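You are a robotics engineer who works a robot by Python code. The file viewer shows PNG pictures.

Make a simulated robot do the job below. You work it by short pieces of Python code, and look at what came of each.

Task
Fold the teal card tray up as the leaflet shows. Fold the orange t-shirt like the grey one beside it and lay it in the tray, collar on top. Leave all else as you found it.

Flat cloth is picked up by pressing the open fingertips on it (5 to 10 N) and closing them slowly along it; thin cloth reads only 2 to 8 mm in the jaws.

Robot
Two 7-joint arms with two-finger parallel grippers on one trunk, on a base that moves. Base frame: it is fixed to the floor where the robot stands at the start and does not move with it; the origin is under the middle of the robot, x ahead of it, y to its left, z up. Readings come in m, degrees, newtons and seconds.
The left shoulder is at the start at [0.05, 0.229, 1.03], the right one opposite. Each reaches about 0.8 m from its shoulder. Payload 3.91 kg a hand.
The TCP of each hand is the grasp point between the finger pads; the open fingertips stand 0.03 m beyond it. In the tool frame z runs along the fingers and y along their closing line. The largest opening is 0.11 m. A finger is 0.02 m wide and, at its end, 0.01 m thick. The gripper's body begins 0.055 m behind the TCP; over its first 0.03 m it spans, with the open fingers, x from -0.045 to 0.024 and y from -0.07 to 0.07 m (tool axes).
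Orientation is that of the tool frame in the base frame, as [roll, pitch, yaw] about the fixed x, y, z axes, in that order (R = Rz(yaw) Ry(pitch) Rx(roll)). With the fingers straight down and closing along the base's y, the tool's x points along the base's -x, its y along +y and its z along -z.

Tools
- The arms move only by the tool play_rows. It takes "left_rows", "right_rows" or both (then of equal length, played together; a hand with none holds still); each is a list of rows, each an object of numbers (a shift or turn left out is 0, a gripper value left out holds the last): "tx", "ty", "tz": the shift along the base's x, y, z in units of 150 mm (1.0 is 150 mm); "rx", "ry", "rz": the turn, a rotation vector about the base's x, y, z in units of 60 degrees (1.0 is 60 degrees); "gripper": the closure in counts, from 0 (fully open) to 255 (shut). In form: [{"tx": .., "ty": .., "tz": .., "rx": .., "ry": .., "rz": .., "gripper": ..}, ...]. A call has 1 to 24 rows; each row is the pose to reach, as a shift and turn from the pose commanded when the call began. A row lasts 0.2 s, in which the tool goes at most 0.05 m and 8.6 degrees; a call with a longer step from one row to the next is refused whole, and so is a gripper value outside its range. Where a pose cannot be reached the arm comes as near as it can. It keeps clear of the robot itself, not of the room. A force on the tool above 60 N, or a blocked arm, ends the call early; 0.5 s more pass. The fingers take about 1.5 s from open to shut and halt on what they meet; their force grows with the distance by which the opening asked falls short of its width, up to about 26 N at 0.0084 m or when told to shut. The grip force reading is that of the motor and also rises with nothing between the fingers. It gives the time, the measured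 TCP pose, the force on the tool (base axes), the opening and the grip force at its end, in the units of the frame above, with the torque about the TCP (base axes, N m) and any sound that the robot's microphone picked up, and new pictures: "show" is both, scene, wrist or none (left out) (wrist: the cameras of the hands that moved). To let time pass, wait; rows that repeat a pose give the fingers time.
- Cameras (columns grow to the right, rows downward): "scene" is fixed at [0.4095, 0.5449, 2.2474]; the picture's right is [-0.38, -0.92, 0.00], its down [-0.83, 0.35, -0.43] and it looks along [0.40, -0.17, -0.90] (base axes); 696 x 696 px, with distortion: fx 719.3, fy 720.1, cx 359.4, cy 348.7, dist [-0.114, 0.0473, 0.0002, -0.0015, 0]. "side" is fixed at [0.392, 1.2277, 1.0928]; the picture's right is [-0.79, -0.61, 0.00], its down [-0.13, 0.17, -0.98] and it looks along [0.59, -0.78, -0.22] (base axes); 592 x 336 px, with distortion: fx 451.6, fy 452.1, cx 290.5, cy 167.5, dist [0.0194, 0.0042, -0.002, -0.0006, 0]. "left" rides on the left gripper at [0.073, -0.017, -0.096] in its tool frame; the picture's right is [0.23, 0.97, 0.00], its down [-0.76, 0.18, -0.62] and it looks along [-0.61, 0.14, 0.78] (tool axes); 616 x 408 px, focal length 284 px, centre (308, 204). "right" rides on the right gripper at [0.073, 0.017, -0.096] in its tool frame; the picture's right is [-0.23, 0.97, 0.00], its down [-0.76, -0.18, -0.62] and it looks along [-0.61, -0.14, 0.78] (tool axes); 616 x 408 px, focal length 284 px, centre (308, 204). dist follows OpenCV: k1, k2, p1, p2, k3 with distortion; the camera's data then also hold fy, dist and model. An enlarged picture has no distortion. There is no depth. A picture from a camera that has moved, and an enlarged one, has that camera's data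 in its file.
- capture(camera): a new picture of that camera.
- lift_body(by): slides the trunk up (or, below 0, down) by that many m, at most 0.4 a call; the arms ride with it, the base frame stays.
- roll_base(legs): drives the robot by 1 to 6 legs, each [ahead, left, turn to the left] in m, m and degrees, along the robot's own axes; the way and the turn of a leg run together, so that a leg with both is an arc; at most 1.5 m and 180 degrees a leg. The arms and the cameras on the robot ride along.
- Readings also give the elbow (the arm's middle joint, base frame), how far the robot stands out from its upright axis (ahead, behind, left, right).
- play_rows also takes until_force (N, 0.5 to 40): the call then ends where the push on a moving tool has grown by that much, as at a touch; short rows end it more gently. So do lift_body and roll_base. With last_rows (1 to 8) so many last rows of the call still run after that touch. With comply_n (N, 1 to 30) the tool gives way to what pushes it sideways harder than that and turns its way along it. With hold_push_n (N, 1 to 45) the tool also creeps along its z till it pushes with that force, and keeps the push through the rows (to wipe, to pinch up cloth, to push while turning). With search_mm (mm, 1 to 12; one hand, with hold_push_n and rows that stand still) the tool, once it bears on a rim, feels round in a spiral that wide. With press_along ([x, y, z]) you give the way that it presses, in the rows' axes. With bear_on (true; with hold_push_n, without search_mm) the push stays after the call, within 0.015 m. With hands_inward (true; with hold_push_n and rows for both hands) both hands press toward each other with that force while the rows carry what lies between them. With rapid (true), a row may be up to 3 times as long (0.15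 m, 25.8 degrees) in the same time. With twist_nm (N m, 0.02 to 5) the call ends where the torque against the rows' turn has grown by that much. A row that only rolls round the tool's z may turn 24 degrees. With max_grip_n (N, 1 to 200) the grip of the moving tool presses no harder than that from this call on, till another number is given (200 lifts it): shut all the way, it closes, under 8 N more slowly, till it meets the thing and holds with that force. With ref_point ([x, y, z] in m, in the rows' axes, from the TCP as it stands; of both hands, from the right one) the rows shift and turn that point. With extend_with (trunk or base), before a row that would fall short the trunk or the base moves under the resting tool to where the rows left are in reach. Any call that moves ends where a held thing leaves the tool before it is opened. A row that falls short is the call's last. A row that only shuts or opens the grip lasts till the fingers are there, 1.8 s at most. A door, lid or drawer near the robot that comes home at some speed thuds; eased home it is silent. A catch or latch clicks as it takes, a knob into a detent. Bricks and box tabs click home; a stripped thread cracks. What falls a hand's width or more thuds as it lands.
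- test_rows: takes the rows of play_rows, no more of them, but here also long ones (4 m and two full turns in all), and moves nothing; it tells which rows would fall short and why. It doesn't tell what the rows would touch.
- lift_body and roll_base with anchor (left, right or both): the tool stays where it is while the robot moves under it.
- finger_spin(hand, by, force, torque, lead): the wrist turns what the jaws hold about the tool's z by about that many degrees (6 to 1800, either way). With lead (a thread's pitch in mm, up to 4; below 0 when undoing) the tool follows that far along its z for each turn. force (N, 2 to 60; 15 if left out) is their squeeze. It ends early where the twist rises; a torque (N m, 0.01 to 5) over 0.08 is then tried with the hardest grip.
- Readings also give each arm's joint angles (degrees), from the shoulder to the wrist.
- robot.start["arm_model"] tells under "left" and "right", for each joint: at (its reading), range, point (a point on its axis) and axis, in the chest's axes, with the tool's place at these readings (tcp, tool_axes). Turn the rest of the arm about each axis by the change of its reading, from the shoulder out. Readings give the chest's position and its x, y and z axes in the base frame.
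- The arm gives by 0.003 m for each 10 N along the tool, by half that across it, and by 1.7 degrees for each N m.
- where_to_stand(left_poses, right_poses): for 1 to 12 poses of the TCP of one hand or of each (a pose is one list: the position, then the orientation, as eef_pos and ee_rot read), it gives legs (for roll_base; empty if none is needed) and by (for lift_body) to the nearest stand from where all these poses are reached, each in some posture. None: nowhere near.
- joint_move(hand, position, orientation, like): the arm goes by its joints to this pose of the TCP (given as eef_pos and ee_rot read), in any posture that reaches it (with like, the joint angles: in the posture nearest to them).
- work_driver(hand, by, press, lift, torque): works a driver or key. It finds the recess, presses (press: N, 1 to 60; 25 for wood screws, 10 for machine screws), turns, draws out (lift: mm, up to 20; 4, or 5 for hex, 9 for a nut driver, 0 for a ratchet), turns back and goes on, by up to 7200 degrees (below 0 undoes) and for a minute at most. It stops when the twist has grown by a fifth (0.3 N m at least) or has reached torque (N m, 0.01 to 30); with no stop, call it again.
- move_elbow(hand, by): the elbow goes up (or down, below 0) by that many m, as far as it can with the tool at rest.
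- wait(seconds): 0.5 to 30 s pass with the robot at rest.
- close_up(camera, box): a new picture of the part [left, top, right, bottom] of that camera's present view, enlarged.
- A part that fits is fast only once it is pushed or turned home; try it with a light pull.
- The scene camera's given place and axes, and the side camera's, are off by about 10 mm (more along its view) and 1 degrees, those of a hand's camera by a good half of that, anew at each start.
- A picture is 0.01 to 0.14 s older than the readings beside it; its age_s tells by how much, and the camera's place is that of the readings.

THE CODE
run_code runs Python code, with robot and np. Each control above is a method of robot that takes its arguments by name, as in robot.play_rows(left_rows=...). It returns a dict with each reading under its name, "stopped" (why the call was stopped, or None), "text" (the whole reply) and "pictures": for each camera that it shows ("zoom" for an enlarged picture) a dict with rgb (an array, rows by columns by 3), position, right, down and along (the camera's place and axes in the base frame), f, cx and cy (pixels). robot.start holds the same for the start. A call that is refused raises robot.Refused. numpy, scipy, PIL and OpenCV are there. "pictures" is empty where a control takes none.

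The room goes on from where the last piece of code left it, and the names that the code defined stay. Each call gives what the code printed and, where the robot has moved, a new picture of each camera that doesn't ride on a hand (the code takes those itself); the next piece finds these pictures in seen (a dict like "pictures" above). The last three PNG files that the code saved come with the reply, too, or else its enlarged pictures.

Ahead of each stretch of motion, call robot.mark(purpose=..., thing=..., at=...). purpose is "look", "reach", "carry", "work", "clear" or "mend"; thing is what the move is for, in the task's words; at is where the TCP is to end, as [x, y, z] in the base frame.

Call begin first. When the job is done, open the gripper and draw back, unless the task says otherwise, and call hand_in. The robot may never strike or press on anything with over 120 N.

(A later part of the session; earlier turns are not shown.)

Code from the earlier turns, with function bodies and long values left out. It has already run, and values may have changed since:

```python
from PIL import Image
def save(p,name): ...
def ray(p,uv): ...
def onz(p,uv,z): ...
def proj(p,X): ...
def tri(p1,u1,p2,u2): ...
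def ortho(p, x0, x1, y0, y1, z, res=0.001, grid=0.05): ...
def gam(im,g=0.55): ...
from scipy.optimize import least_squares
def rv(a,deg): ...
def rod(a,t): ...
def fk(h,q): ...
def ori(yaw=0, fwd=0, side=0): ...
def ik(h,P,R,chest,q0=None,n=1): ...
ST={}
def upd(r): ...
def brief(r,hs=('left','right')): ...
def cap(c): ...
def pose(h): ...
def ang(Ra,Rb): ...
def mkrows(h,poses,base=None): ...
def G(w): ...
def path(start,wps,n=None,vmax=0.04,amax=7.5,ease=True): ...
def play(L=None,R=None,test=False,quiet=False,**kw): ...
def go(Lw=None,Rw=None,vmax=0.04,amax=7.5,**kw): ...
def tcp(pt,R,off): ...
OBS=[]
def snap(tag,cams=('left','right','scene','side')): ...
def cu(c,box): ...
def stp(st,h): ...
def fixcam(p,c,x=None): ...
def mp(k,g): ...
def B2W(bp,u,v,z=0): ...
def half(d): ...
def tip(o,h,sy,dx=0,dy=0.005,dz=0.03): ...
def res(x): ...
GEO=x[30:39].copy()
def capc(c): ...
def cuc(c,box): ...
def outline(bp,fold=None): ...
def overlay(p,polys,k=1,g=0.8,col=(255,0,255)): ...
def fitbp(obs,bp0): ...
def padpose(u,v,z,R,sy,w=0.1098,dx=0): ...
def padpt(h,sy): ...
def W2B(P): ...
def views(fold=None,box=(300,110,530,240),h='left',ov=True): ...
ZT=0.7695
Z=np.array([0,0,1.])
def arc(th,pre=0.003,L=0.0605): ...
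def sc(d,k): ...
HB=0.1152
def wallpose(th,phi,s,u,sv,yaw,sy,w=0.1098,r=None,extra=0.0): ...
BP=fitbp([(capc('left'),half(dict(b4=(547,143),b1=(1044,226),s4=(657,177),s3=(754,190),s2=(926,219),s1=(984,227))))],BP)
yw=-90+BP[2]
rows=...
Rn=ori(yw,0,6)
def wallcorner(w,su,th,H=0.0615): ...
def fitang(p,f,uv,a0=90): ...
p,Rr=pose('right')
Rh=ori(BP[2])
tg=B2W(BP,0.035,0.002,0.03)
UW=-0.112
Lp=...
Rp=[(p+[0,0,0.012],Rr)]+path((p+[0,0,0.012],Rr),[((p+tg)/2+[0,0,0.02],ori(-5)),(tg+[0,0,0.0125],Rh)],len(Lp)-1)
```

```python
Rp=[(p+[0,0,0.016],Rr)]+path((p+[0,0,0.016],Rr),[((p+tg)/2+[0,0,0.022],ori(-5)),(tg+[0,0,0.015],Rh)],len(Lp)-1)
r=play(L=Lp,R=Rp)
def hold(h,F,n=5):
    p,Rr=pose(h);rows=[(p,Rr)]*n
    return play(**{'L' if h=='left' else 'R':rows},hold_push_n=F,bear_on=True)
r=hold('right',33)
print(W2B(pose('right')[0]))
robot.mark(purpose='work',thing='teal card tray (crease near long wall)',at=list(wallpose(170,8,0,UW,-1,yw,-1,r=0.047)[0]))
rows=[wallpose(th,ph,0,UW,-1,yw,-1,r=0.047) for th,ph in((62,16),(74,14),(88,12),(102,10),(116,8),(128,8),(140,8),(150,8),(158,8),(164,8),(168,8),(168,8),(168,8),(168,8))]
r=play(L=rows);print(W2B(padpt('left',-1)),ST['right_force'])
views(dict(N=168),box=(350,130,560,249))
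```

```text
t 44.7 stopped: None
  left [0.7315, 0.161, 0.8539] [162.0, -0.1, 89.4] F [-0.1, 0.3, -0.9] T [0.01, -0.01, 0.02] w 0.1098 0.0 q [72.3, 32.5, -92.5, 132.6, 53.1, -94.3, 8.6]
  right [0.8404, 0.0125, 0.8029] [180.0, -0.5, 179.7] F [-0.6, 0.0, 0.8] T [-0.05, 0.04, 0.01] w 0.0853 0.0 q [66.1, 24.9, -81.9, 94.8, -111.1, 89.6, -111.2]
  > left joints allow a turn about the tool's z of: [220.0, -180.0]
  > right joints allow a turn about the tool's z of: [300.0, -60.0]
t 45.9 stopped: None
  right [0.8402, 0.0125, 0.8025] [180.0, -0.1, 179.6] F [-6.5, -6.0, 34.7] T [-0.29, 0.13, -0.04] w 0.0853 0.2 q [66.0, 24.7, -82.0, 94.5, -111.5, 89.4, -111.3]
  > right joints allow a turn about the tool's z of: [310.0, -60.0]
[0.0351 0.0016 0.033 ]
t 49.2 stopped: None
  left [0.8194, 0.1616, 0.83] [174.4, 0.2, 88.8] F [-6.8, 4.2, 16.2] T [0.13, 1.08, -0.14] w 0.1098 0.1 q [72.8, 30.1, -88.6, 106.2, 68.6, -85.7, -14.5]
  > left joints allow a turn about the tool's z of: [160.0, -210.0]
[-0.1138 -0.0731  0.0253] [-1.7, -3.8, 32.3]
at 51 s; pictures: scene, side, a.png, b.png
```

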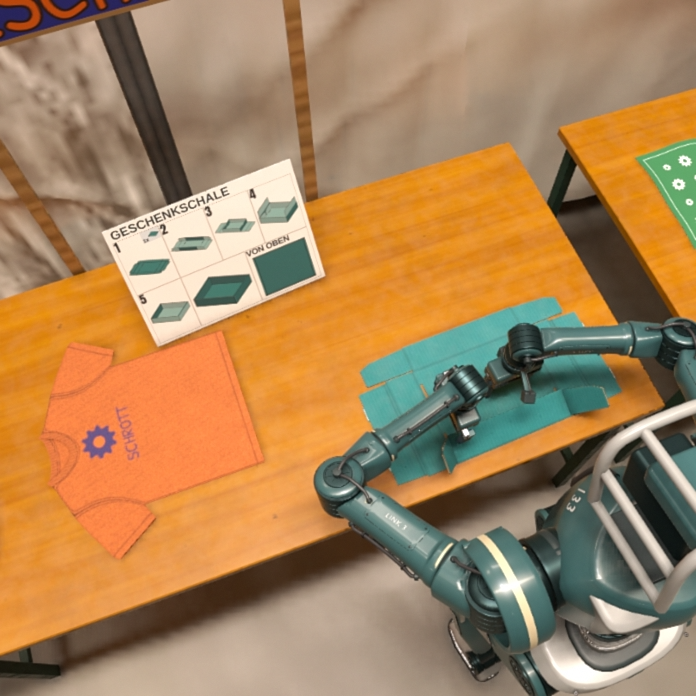

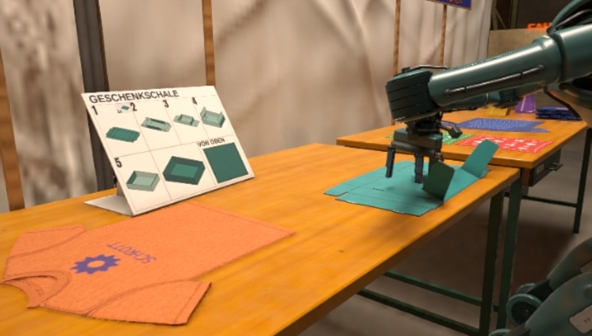

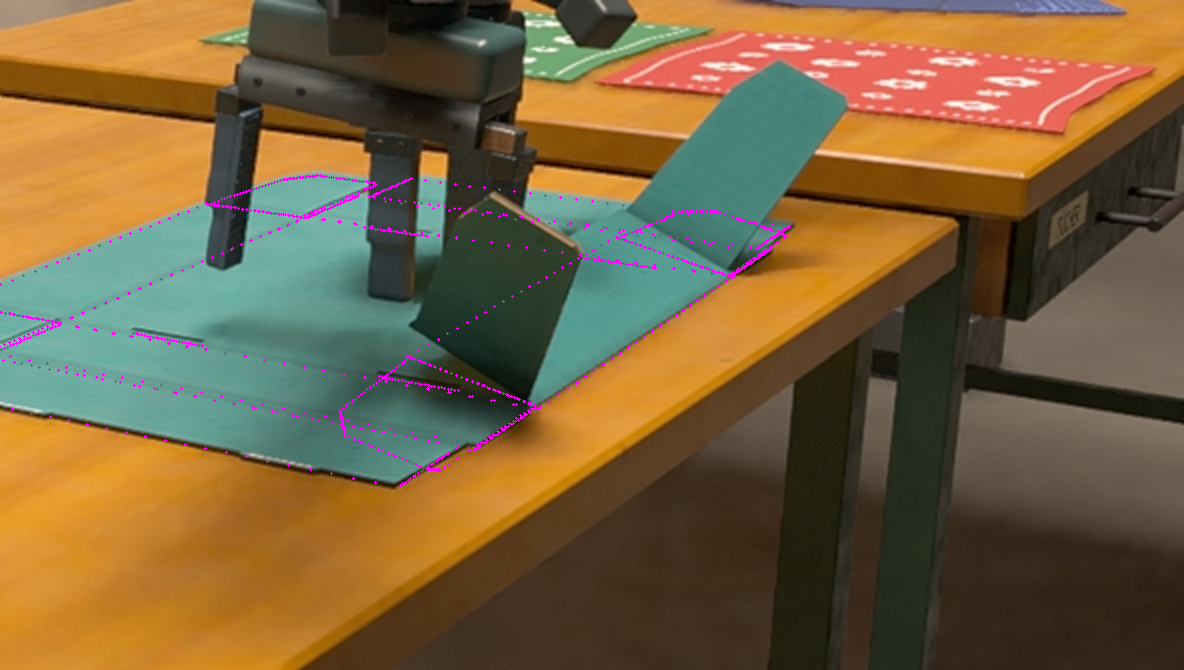

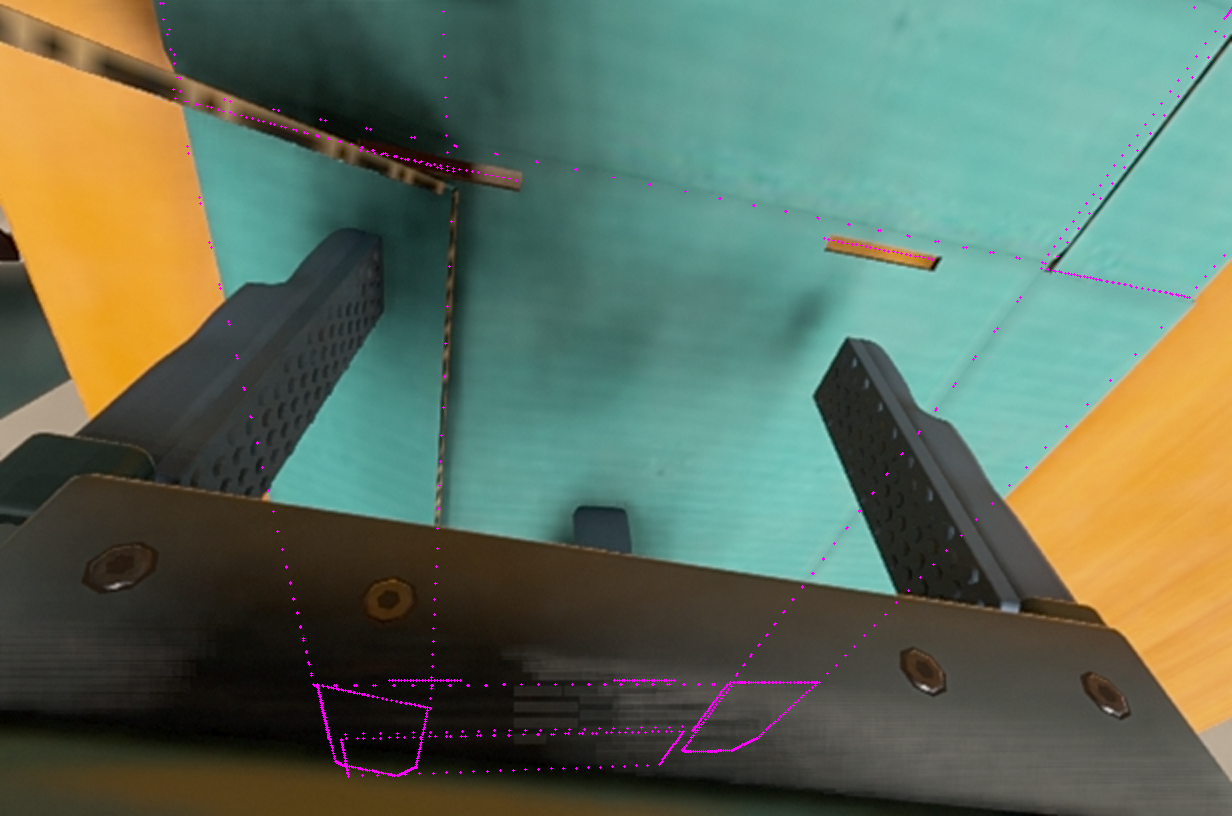

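```python
print('near wall',fitang(capc('left'),lambda a:wallcorner('N',-1,a),(228,95),150))
robot.mark(purpose='clear',thing='teal card tray (near long wall)',at=list(wallpose(70,12,0,UW,-1,yw,-1,r=0.05)[0]))
rows=[wallpose(th,ph,0,UW,-1,yw,-1,r=rr) for th,ph,rr in((155,8,.047),(140,8,.047),(122,8,.047),(104,10,.048),(88,11,.049),(72,12,.05),(62,13,.052))]
r=play(L=rows);print(W2B(padpt('left',-1)),ST['right_force'])
views(dict(N=80),box=(350,130,560,249))
```

```text
near wall (np.float64(162.9), np.float64(5.4))
t 53.0 stopped: None
  left [0.7503, 0.16, 0.8476] [165.0, 0.0, 89.8] F [-0.6, 0.4, -0.6] T [0.03, 0.01, -0.01] w 0.1098 0.1 q [71.9, 32.8, -91.1, 126.9, 56.4, -91.5, 3.8]
  > left joints allow a turn about the tool's z of: [200.0, -190.0]
[-0.1105 -0.1357  0.0349] [-4.3, -3.2, 32.6]
at 53 s; pictures: scene, side, a.png, b.png
```

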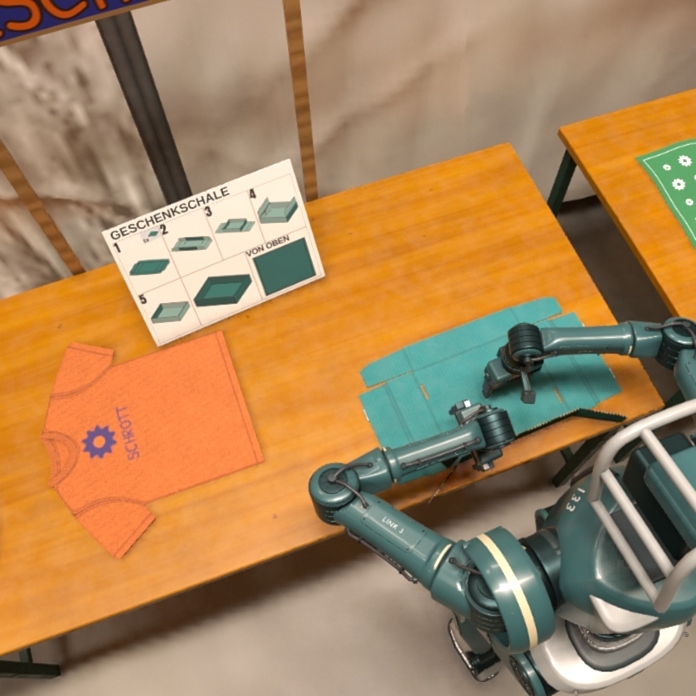

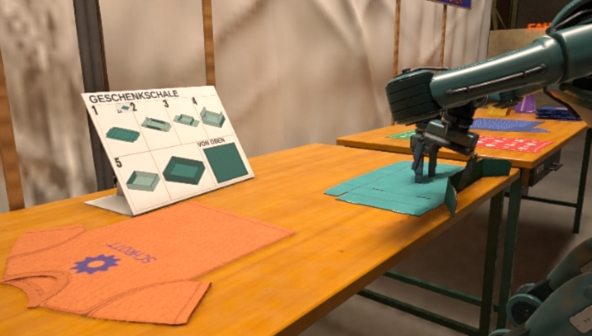

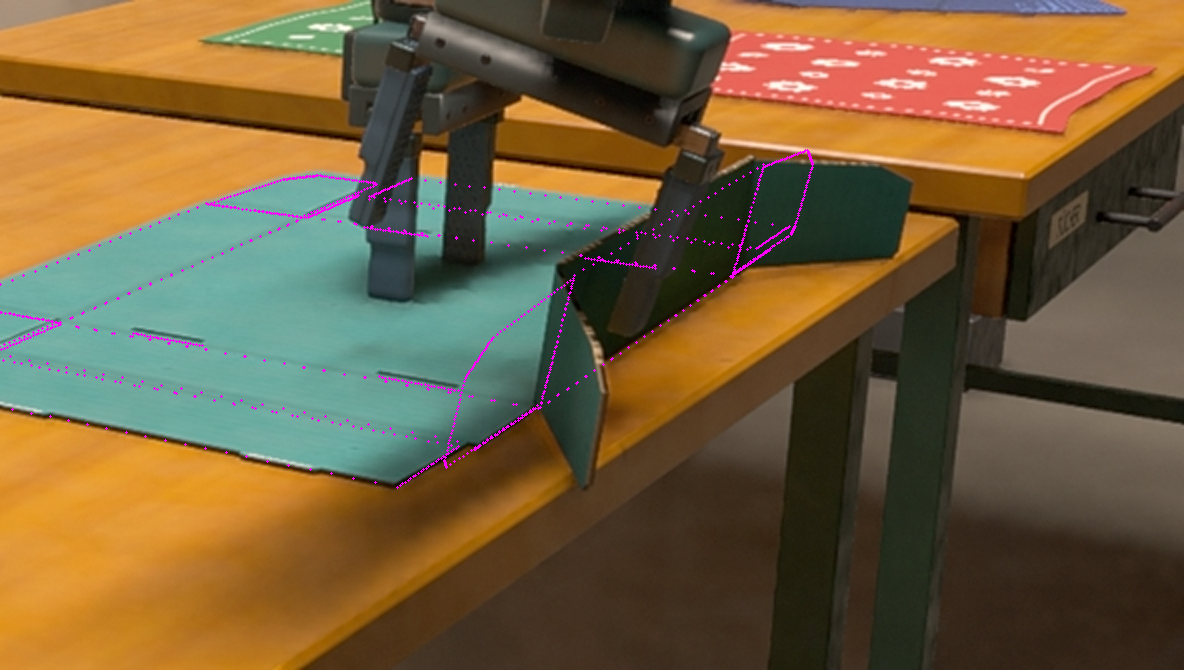

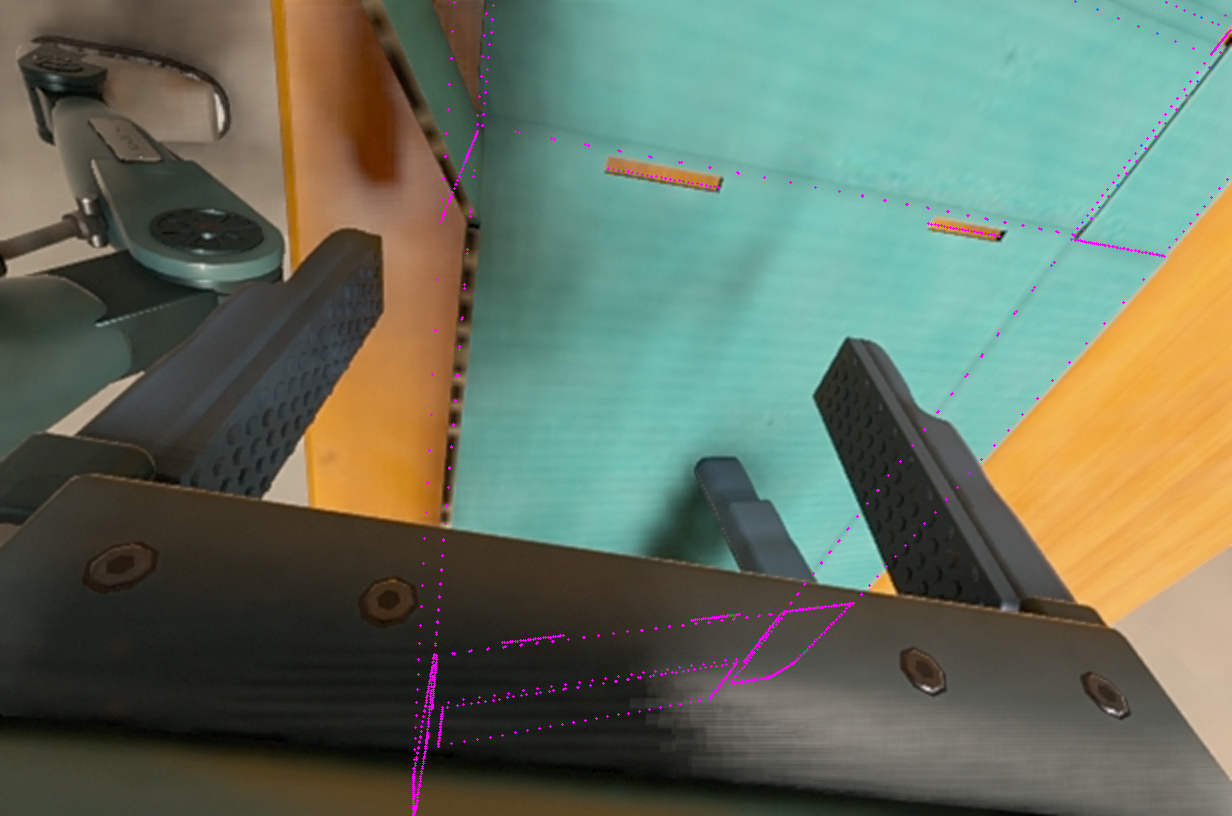

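```python
print('near wall',fitang(capc('left'),lambda a:wallcorner('N',-1,a),(238,112),85))
WF=0.075;RF=ori(yw,0,-3.3);UF=-0.055
pre=padpose(UF,0.183,0.006,RF,1,WF)
wp=[padpose(UW,-0.140,0.062,ori(yw,0,12),-1)+(0,),padpose(UW-0.003,-0.115,0.085,ori(yw,0,9),-1)+(0,),(B2W(BP,-0.118,0.04,0.105),ori(yw,0,2),G(WF)),padpose(-0.085,0.178,0.035,RF,1,WF)+(G(WF),),pre+(G(WF),)]
go(Lw=wp,test=True)
t=[wp[0],wp[1],wp[2],wp[3],pre,wallpose(45,3.3,0,UF,1,yw,1,WF),wallpose(20,10,0.014,-0.075,1,yw,1,WF),wallpose(60,10,0.014,-0.085,1,yw,1,WF),wallpose(100,8,0,-0.112,1,yw,1,WF,r=0.047),wallpose(145,8,0,-0.112,1,yw,1,WF,r=0.047)]
print(robot.test_rows(left_rows=mkrows('left',t))['text'])
```

```text
near wall (np.float64(85.9), np.float64(3.3))
every row is in reach
every row is in reach
at 53 s; pictures: scene, side
```

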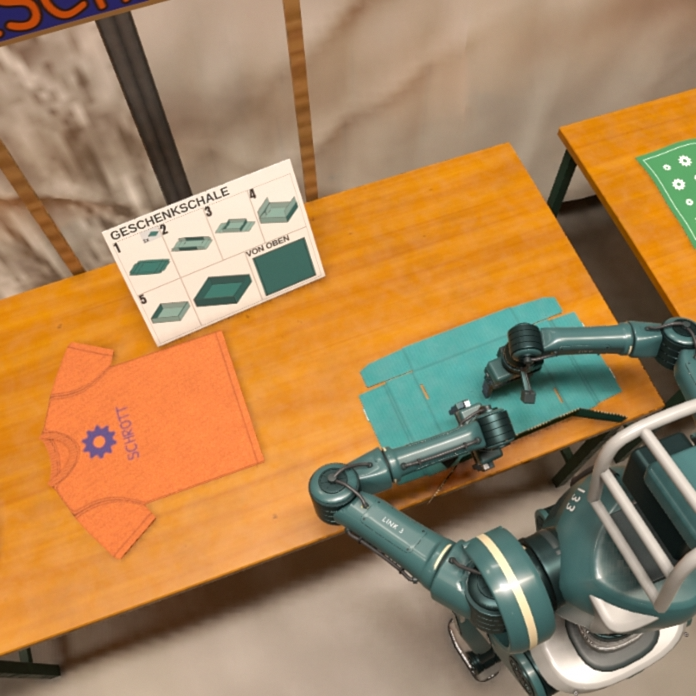

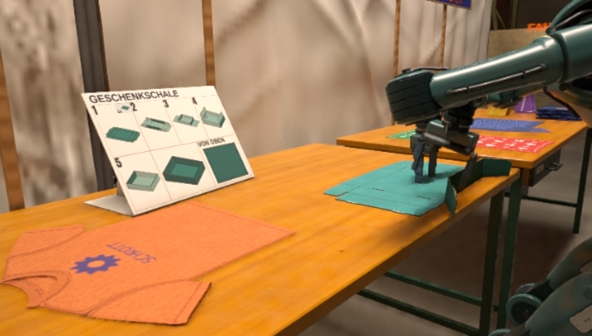

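```python
robot.mark(purpose='reach',thing='teal card tray (far long wall)',at=list(pre[0]))
vd=B2W(BP,0,1)-B2W(BP,0,0);ud=B2W(BP,1,0)-B2W(BP,0,0)
r=go(Lw=wp,vmax=0.035)
p,Rr=pose('left')
r=play(L=[(p-[0,0,0.003*i],Rr) for i in range(1,5)],until_force=3)
print(W2B(padpt('left',1)),W2B(padpt('left',-1)))
robot.mark(purpose='work',thing='teal card tray (fold far long wall up)',at=list(wallpose(45,3.3,0,UF,1,yw,1,WF)[0]))
p,Rr=pose('left')
r=play(L=[(p-Z*0.0008-vd*0.002,Rr),(p-Z*0.0016-vd*0.004,Rr)]+[(p-Z*0.0018-vd*0.005,Rr)]*5,hold_push_n=14,press_along=list(-vd))
print(W2B(padpt('left',1)),ST['right_force'],ST['right_eef_pos'])
views(dict(N=85,NL=-35,NR=-35))
```

```text
t 55.8 stopped: None
  left [0.9866, 0.1018, 0.8074] [-176.9, 0.0, 89.1] F [-0.8, -0.4, -0.1] T [0.01, 0.01, 0.04] w 0.075 0.0 q [75.3, -7.4, -82.8, 26.5, 77.2, -83.7, -57.1]
  > left joints allow a turn about the tool's z of: [110.0, -230.0]
t 57.0 stopped: stopped in row 4 (left hand): the force on the tool changed by as much as was asked; the commanded pose now lies on the row's line, as far along as the tool got
  left [0.9863, 0.101, 0.8032] [-177.1, -0.1, 89.2] F [-1.0, 0.9, 1.3] T [0.02, -0.01, 0.06] w 0.075 0.1 q [74.8, -7.6, -82.8, 26.1, 76.8, -83.2, -57.2]
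  > left joints allow a turn about the tool's z of: [110.0, -230.0]
  > stopped in row 4 (left hand): the force on the tool changed by as much as was asked; the commanded pose now lies on the row's line, as far along as the tool got
[-0.0556  0.1824  0.0018] [-0.0555  0.1075  0.0056]
t 58.2 stopped: stopped in row 4 (right hand): the force on the tool passed its limit at 87 N (the readings are from after the stop); the commanded pose is now the measured one
  left [0.9798, 0.1008, 0.8014] [-177.8, -0.1, 89.0] F [0.1, 0.2, 0.0] T [0.06, 0.01, 0.0] w 0.075 0.1 q [74.0, -2.7, -82.9, 37.0, 75.5, -83.6, -51.3]
  > left joints allow a turn about the tool's z of: [120.0, -220.0]
  > stops so far: 1, the hardest at 87 N
  > stopped in row 4 (right hand): the force on the tool passed its limit at 87 N (the readings are from after the stop); the commanded pose is now the measured one
[-0.0552  0.1762  0.0005] [0.4, 0.6, 1.3] [0.8415, 0.0133, 0.8024]
at 58 s; hardest force stop 87 N; pictures: scene, side, a.png, b.png
```

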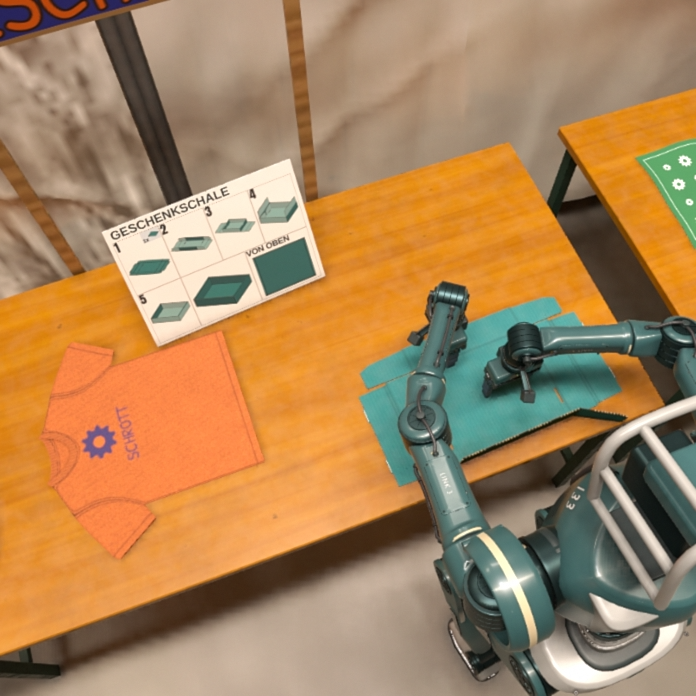

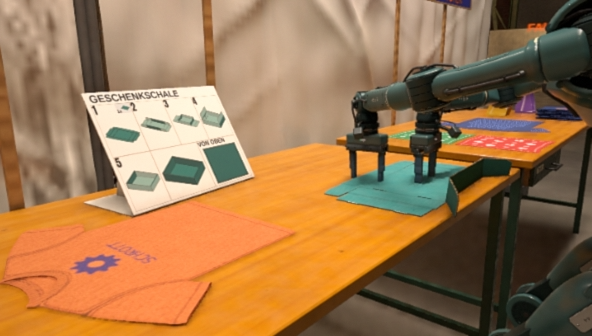

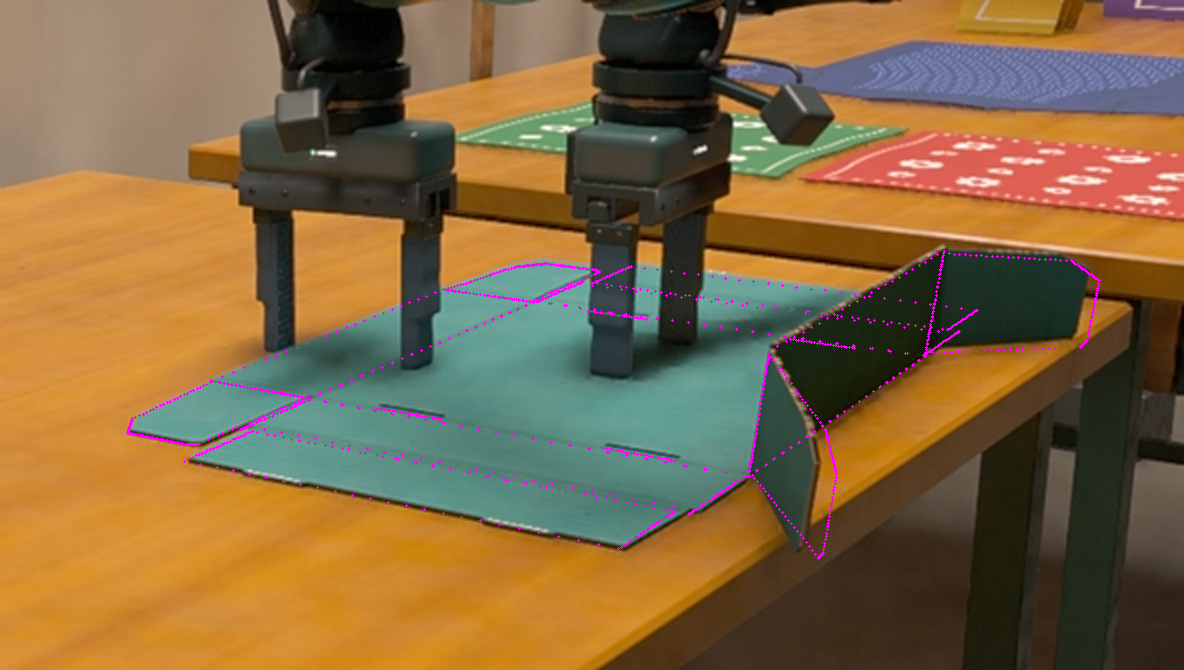

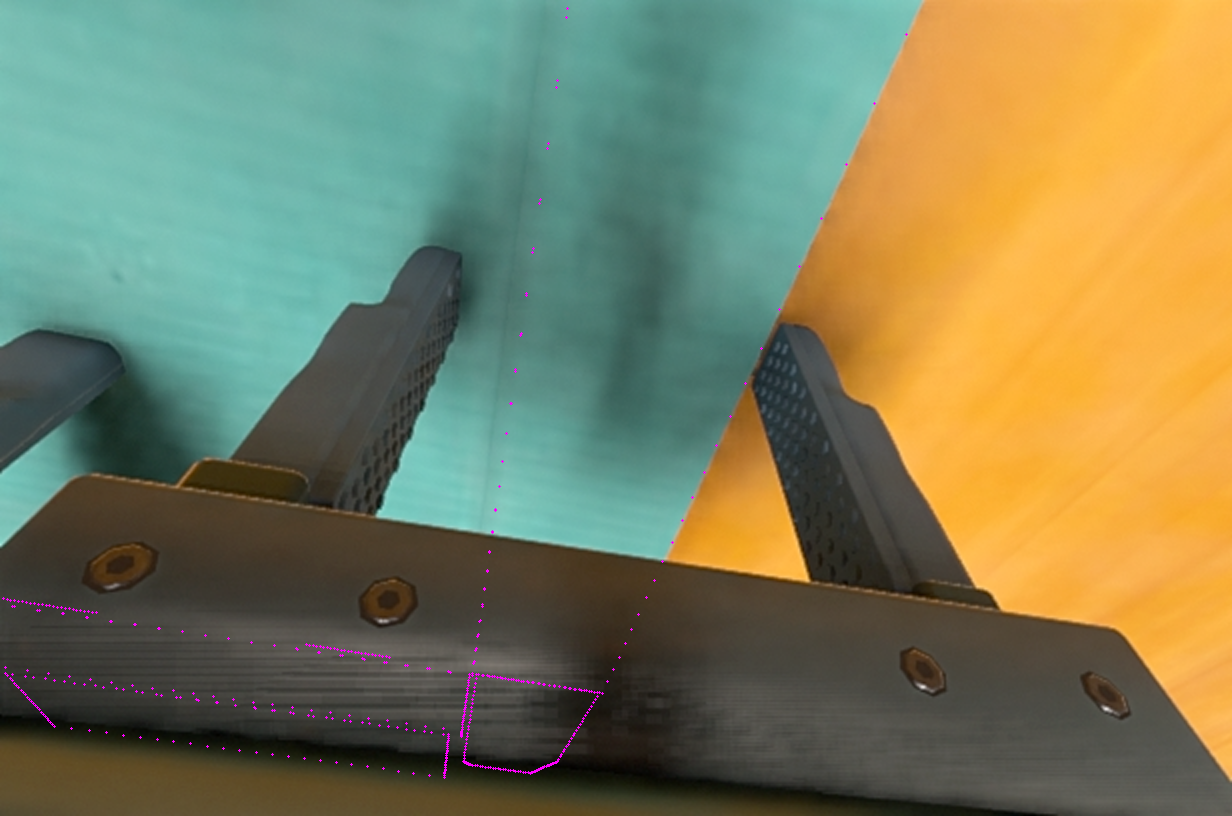

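```python
print(r['text'])
for o in OBS: print(o['tag'],o['st']['chest position'],o['st']['robot x, y, heading'])
```

```text
time: 58.2
left_eef_pos: [0.9798, 0.1008, 0.8014]
left_ee_rot: [-177.8, -0.1, 89.0]
left_force: [0.1, 0.2, 0.0]
left_wrist_torque: [0.06, 0.01, 0.0]
left_grip_width: 0.075
left_gripper_force: 0.1
left_joint angles: [74.0, -2.7, -82.9, 37.0, 75.5, -83.6, -51.3]
left_elbow: [0.7474, 0.2759, 1.0416]
right_eef_pos: [0.8415, 0.0133, 0.8024]
right_ee_rot: [-180.0, -0.2, 179.7]
right_force: [0.4, 0.6, 1.3]
right_wrist_torque: [0.06, -0.04, 0.02]
right_grip_width: 0.0853
right_gripper_force: 0.0
right_joint angles: [66.0, 24.6, -82.3, 94.1, -111.7, 89.0, -111.2]
right_elbow: [0.7129, -0.2596, 1.0073]
left joints allow a turn about the tool's z of: [120.0, -220.0]
trunk travel left (down, up): [-0.342, 0.161]
robot x, y, heading: [0.3971, 0.0817, 0.1]
stands out: [0.64, 0.295, 0.295, 0.401]
chest position: [0.3984, 0.0804, 1.1221]
chest axes: [[1.0, 0.0002, 0.0003], [-0.0002, 1.0, 0.0001], [-0.0003, -0.0001, 1.0]]
stops so far: 1, the hardest at 87 N
stopped in row 4 (right hand): the force on the tool passed its limit at 87 N (the readings are from after the stop); the commanded pose is now the measured one
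arrived [0.3984, 0.0811, 1.1196] [0.3967, 0.0816, 0.1]
touch [0.3987, 0.0805, 1.1205] [0.3972, 0.0817, 0.1]
dragged [0.3985, 0.0805, 1.1206] [0.3972, 0.0817, 0.1]
at 58 s; pictures: none, as the robot has not moved
```

```python
robot.mark(purpose='mend',thing='teal card tray (hold its floor down again)',at=[0.8415,0.0133,0.802])
def step(h,ds,R=None,**kw):
    p,Rr=pose(h);rows=[(p+np.array(d,float),Rr if R is None else R) for d in ds]
    return play(**{'L' if h=='left' else 'R':rows},**kw)
r=step('right',[-Z*x for x in(0.002,0.004,0.006,0.008,0.008,0.008)])
robot.mark(purpose='work',thing='teal card tray (fold far long wall up)',at=list(wallpose(45,3.3,0,UF,1,yw,1,WF)[0]))
p,Rr=pose('left');tp=padpt('left',1);R2=ori(yw,0,-3.5)
rows=[(tcp(tp-Z*0.0006-vd*x,R2,[0,WF/2,0.03]),R2) for x in(0.001,0.002,0.003,0.003,0.003)]
r=play(L=rows);print(W2B(padpt('left',1)),ST['right_force'],ST['right_eef_pos'])
```

```text
t 59.5 stopped: None
  right [0.8414, 0.0133, 0.8023] [-180.0, -0.1, 179.7] F [-3.2, -3.0, 19.1] T [-0.05, 0.06, -0.03] w 0.0853 0.1 q [65.8, 24.5, -82.4, 93.9, -111.9, 88.8, -111.4]
  > right joints allow a turn about the tool's z of: [300.0, -60.0]
  > stops so far: 1, the hardest at 87 N
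t 60.6 stopped: None
  left [0.9781, 0.1009, 0.8023] [-176.6, 0.2, 89.0] F [3.8, -1.8, 1.6] T [0.01, -0.18, -0.01] w 0.0754 1.6 q [74.1, -3.8, -82.4, 34.3, 76.2, -84.3, -53.1]
  > left joints allow a turn about the tool's z of: [120.0, -230.0]
  > stops so far: 1, the hardest at 87 N
[-0.0551  0.1741  0.0006] [-4.0, -3.5, 19.0] [0.8414, 0.0133, 0.8023]
at 61 s; pictures: scene, side
```

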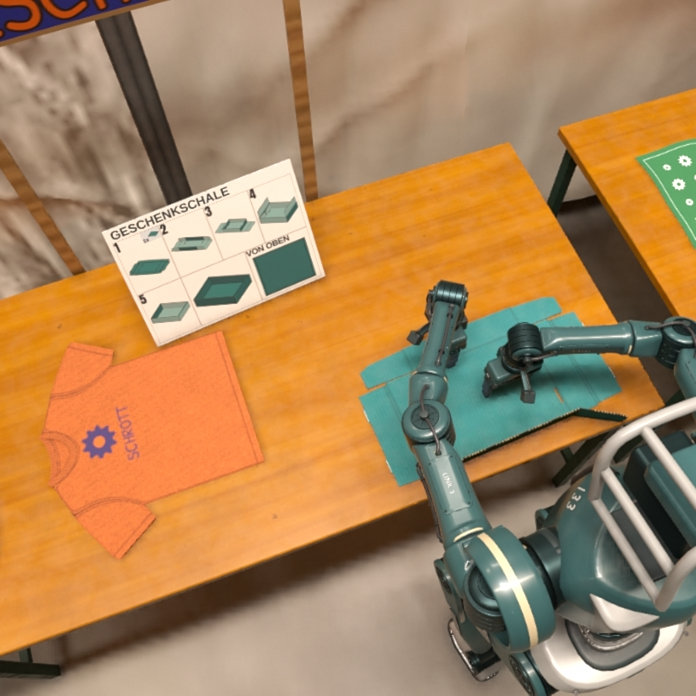

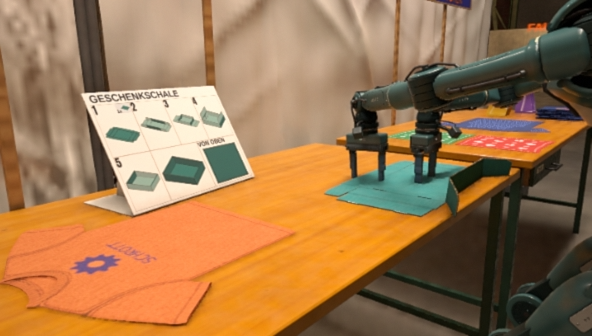

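```python
robot.mark(purpose='work',thing='teal card tray (fold far long wall up)',at=list(wallpose(45,3.3,0,UF,1,yw,1,WF)[0]))
pl,Rl=pose('left');pr,Rr=pose('right')
r=play(L=[(pl-vd*x,Rl) for x in(0,0.001,0.002,0.003,0.004,0.004,0.004)],R=[(pr-Z*x,Rr) for x in(0.0015,0.003,0.004,0.004,0.004,0.004,0.004)])
print(W2B(padpt('left',1)))
Image.fromarray(overlay(cuc('side',(325,150,385,195)),[],2)).save('a.png')
```

```text
t 62.3 stopped: stopped in row 7 (right hand): the force on the tool passed its limit at 74 N (the readings are from after the stop); the commanded pose is now the measured one
  left [0.9762, 0.1019, 0.8026] [-177.3, 0.1, 89.1] F [0.3, 0.0, -0.3] T [-0.01, 0.01, 0.0] w 0.0748 0.2 q [73.9, -2.5, -82.5, 37.2, 75.6, -84.2, -51.4]
  right [0.8415, 0.0137, 0.8024] [180.0, -0.3, 179.7] F [-0.7, 0.5, 2.9] T [0.05, 0.0, 0.04] w 0.0848 0.1 q [66.0, 24.5, -82.4, 94.0, -111.6, 89.0, -111.4]
  > left joints allow a turn about the tool's z of: [120.0, -220.0]
  > right joints allow a turn about the tool's z of: [300.0, -60.0]
  > stops so far: 2, the hardest at 87 N
  > stopped in row 7 (right hand): the force on the tool passed its limit at 74 N (the readings are from after the stop); the commanded pose is now the measured one
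[-0.0562  0.1723  0.0014]
at 62 s; hardest force stop 74 N; pictures: scene, side, a.png
```

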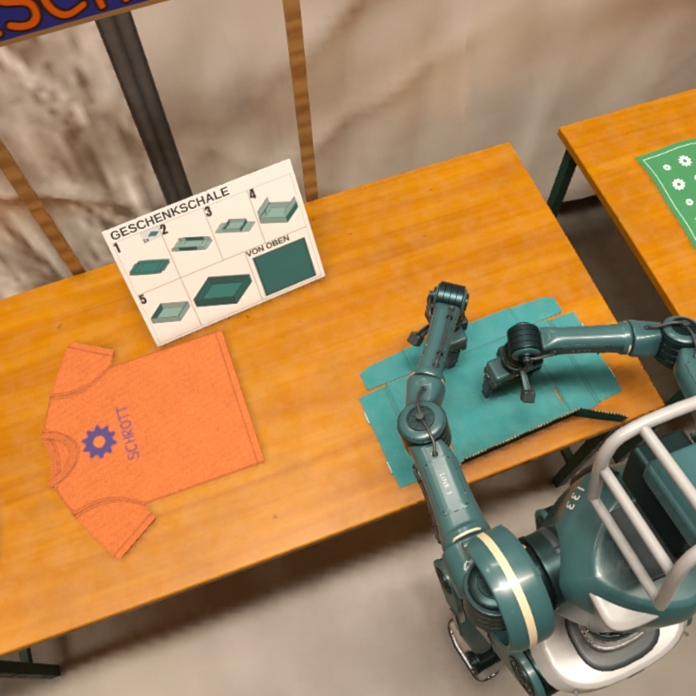

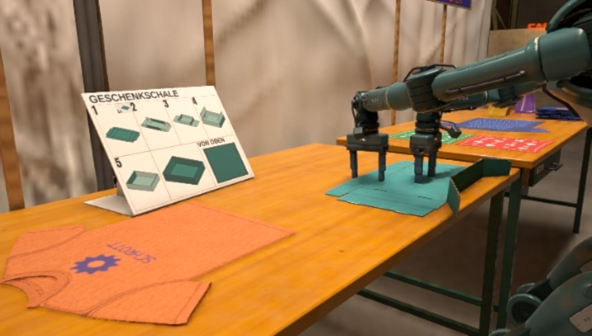

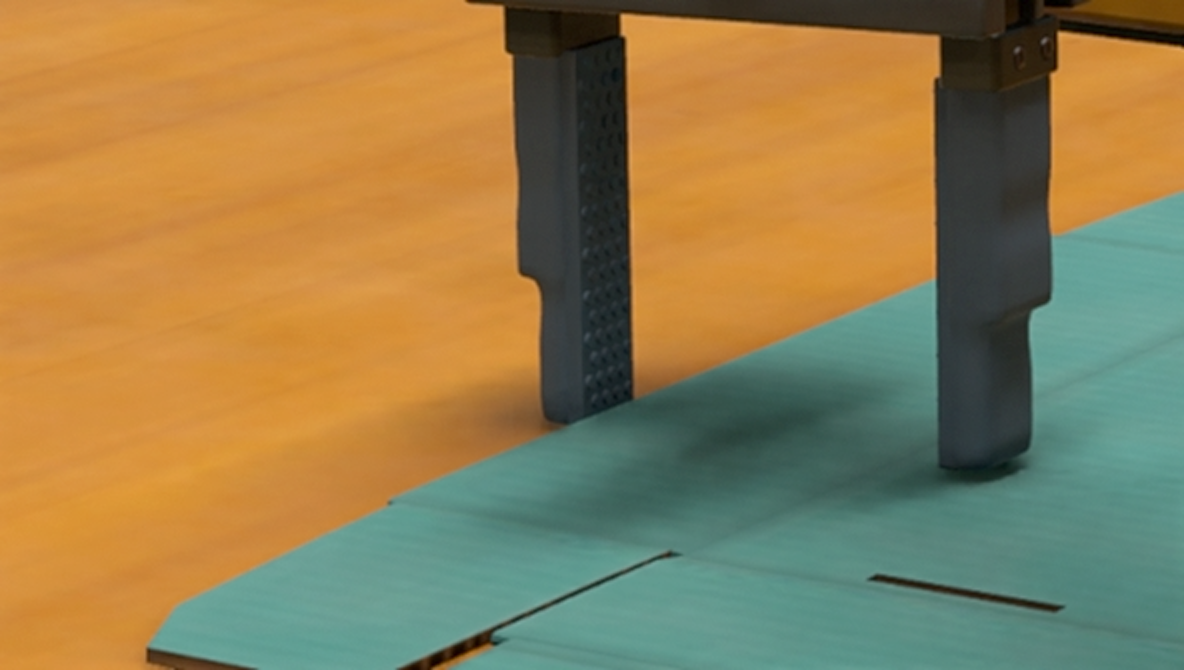

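```python
FOLD=dict(N=86,NL=-30,NR=-30)
zz=cuc('scene',[350,260,630,540]);Image.fromarray(overlay(zz,outline(BP,FOLD),1.5)).save('a.png')
zd=cuc('side',(300,110,592,275));Image.fromarray(overlay(zd,outline(BP,FOLD)+[np.array([[0.53,y,z] for y,z in((-0.2,0.77),(0.3,0.77),(0.3,0.84),(-0.2,0.84))])],2)).save('b.png')
```

```text
at 62 s; pictures: a.png, b.png
```

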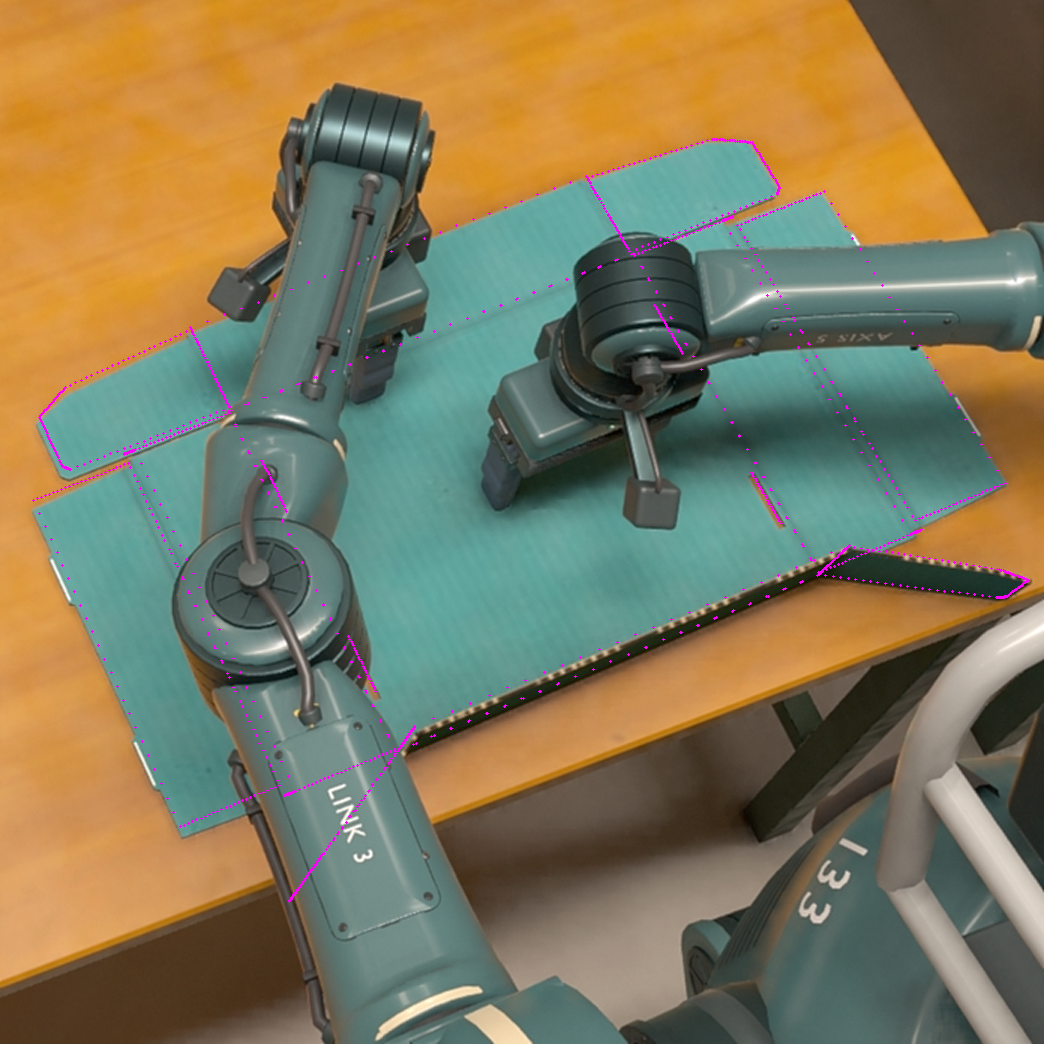

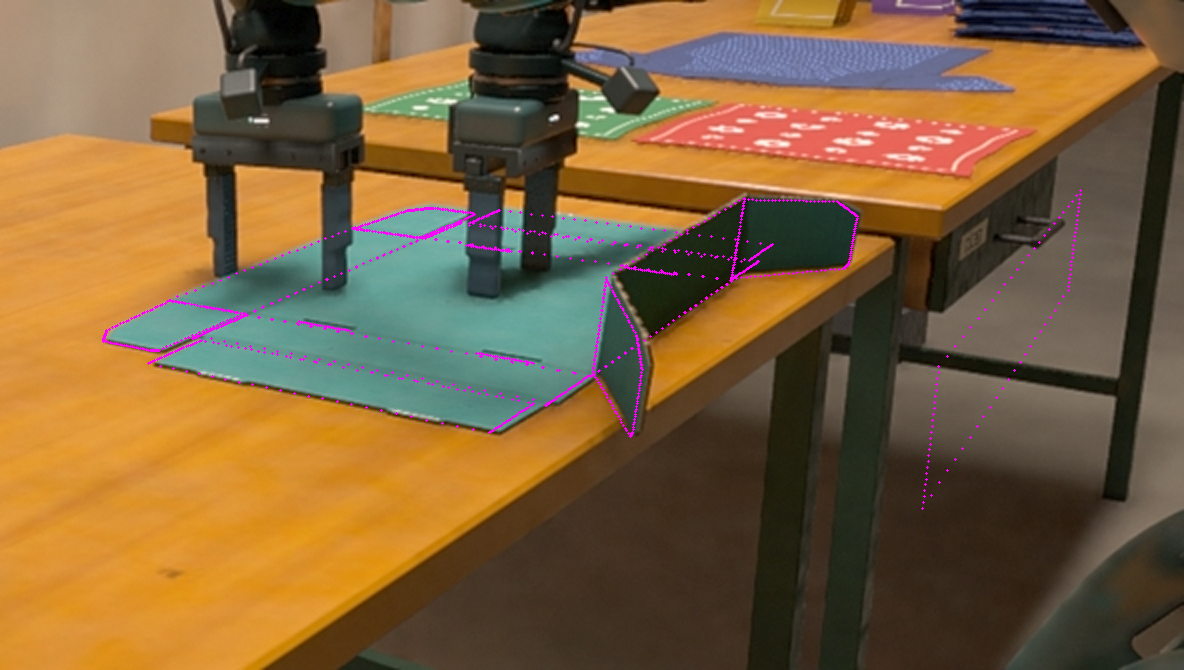

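```python
BP=fitbp([(zz,sc(dict(e1=(34,513),e2=(183,837),e3=(822,192),e4=(1004,485),wall1b=(585,176)),1.5))],BP)
def Bp(u,v,z,bp=None):
    P=B2W(BP if bp is None else bp,u,v);P[2]=ZT+z;return P
yw=-90+BP[2]
gp=Bp(0,-0.1190,0.052);Rg=ori(yw)
pr,Rr=pose('right');pl,Rl=pose('left')
Rw=[(pr+[0,0,0.03],ori(-8),G(0.05)),(Bp(0.02,-0.05,0.115),ori(-45),G(0.05)),(Bp(0,-0.115,0.108),ori(-85),G(0.04)),(gp,Rg,G(0.04))]
Lw=[(pl+[0.002,0.01,0.04],Rl,0),(np.array([0.90,0.22,0.90]),ori(-90,0,2),0),(np.array([0.77,0.29,0.93]),ori(-92,0,15),0)]
go(Lw=Lw,Rw=Rw,test=True)
BP2=np.array([0.833,0.08,-3.0]);gp2=Bp(0,0.1190,0.052,BP2);dy=-180+(BP2[2]-BP[2])
turn=[]
for s in np.arange(1,27)/26:
    s=s-0.35*np.sin(2*np.pi*s)/(2*np.pi)*0.6
    turn.append((gp+(gp2-gp)*s+np.array([0.035,0.04,0])*np.sin(np.pi*s),ori(yw+dy*s)))
print(max(ang(a[1],b[1]) for a,b in zip(turn,turn[1:])))
q=ST['right_joint angles'];ch=np.array(ST['chest position'])
for P,R in [(gp,Rg)]+turn[::5]+[turn[-1]]:
    q,e,a,el=ik('right',P,R,ch,q);print(np.round(q),round(e,4),round(a,1))
```

```text
bp [ 0.8356  0.0488 -0.2433] rms 1.2806308556293875
every row is in reach
8.490892310463481
[  80.   22. -103.  117. -106.   80.    8.] 0.0 0.0
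[  84.   20. -106.  115. -103.   76.   13.] 0.0 0.0
[  84.   15. -104.  101.  -99.   76.   34.] 0.0 0.0
[  83.    9. -102.   84.  -95.   77.   60.] 0.0 0.0
[ 82.   5. -99.  68. -94.  78.  91.] 0.0 0.0
[ 81.   3. -98.  59. -93.  78. 121.] 0.0 0.0
[ 81.   3. -97.  54. -93.  79. 145.] 0.0 0.0
[ 81.   3. -97.  54. -93.  79. 145.] 0.0 0.0
at 62 s; pictures: scene, side
```

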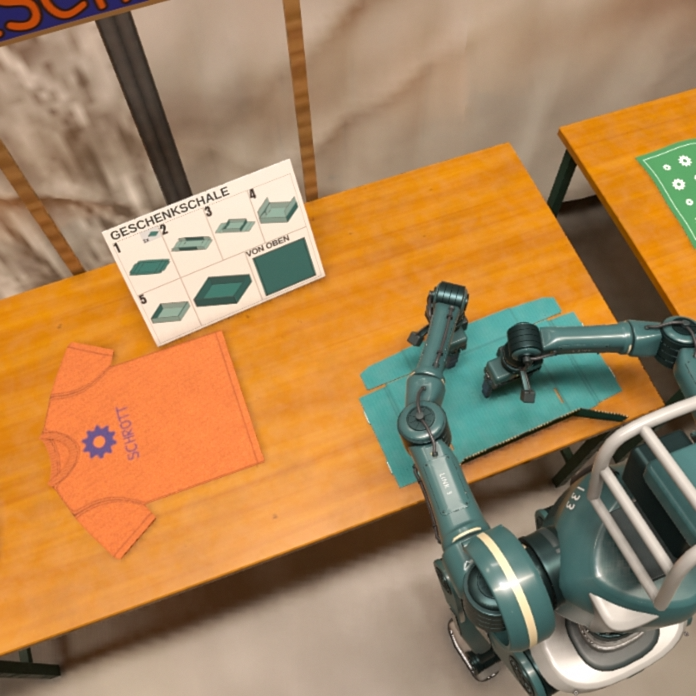

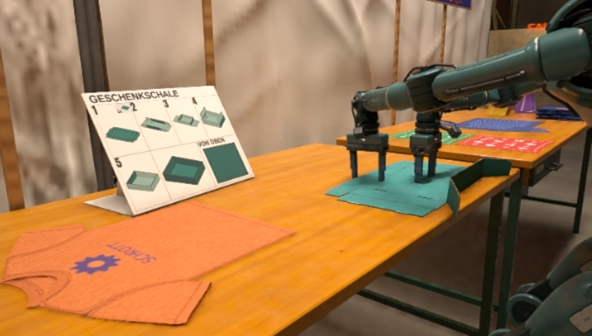

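```python
robot.mark(purpose='reach',thing='teal card tray (standing wall, to turn the blank round)',at=list(gp))
r=go(Lw=Lw,Rw=Rw,vmax=0.035)
Image.fromarray(overlay(capc('right'),outline(BP,FOLD),2)).save('b.png')
p,Rr=pose('right')
r=play(R=[(p,Rr,255)],max_grip_n=14)
```

```text
t 66.2 stopped: None
  left [0.7689, 0.2899, 0.9301] [165.4, 0.3, 88.0] F [-0.7, 0.1, 0.1] T [0.03, 0.0, 0.01] w 0.1102 0.1 q [74.0, 60.5, -74.5, 134.1, 71.7, -91.2, -20.7]
  right [0.7166, 0.049, 0.822] [-179.9, 0.0, 89.6] F [0.7, 1.0, 0.0] T [-0.02, 0.0, -0.01] w 0.0399 0.1 q [65.4, 23.2, -88.0, 117.3, -113.6, 93.4, 3.5]
  > left joints allow a turn about the tool's z of: [150.0, -200.0]
  > right joints allow a turn about the tool's z of: [180.0, -180.0]
  > stops so far: 2, the hardest at 87 N
t 68.2 stopped: None
  right [0.7169, 0.0491, 0.8222] [180.0, 0.0, 89.6] F [0.4, -0.1, 0.6] T [-0.02, -0.04, 0.03] w 0.0023 26.2 q [65.4, 23.2, -88.0, 117.4, -113.7, 93.4, 3.5]
  > right joints allow a turn about the tool's z of: [180.0, -180.0]
  > stops so far: 2, the hardest at 87 N
at 68 s; pictures: scene, side, b.png
```

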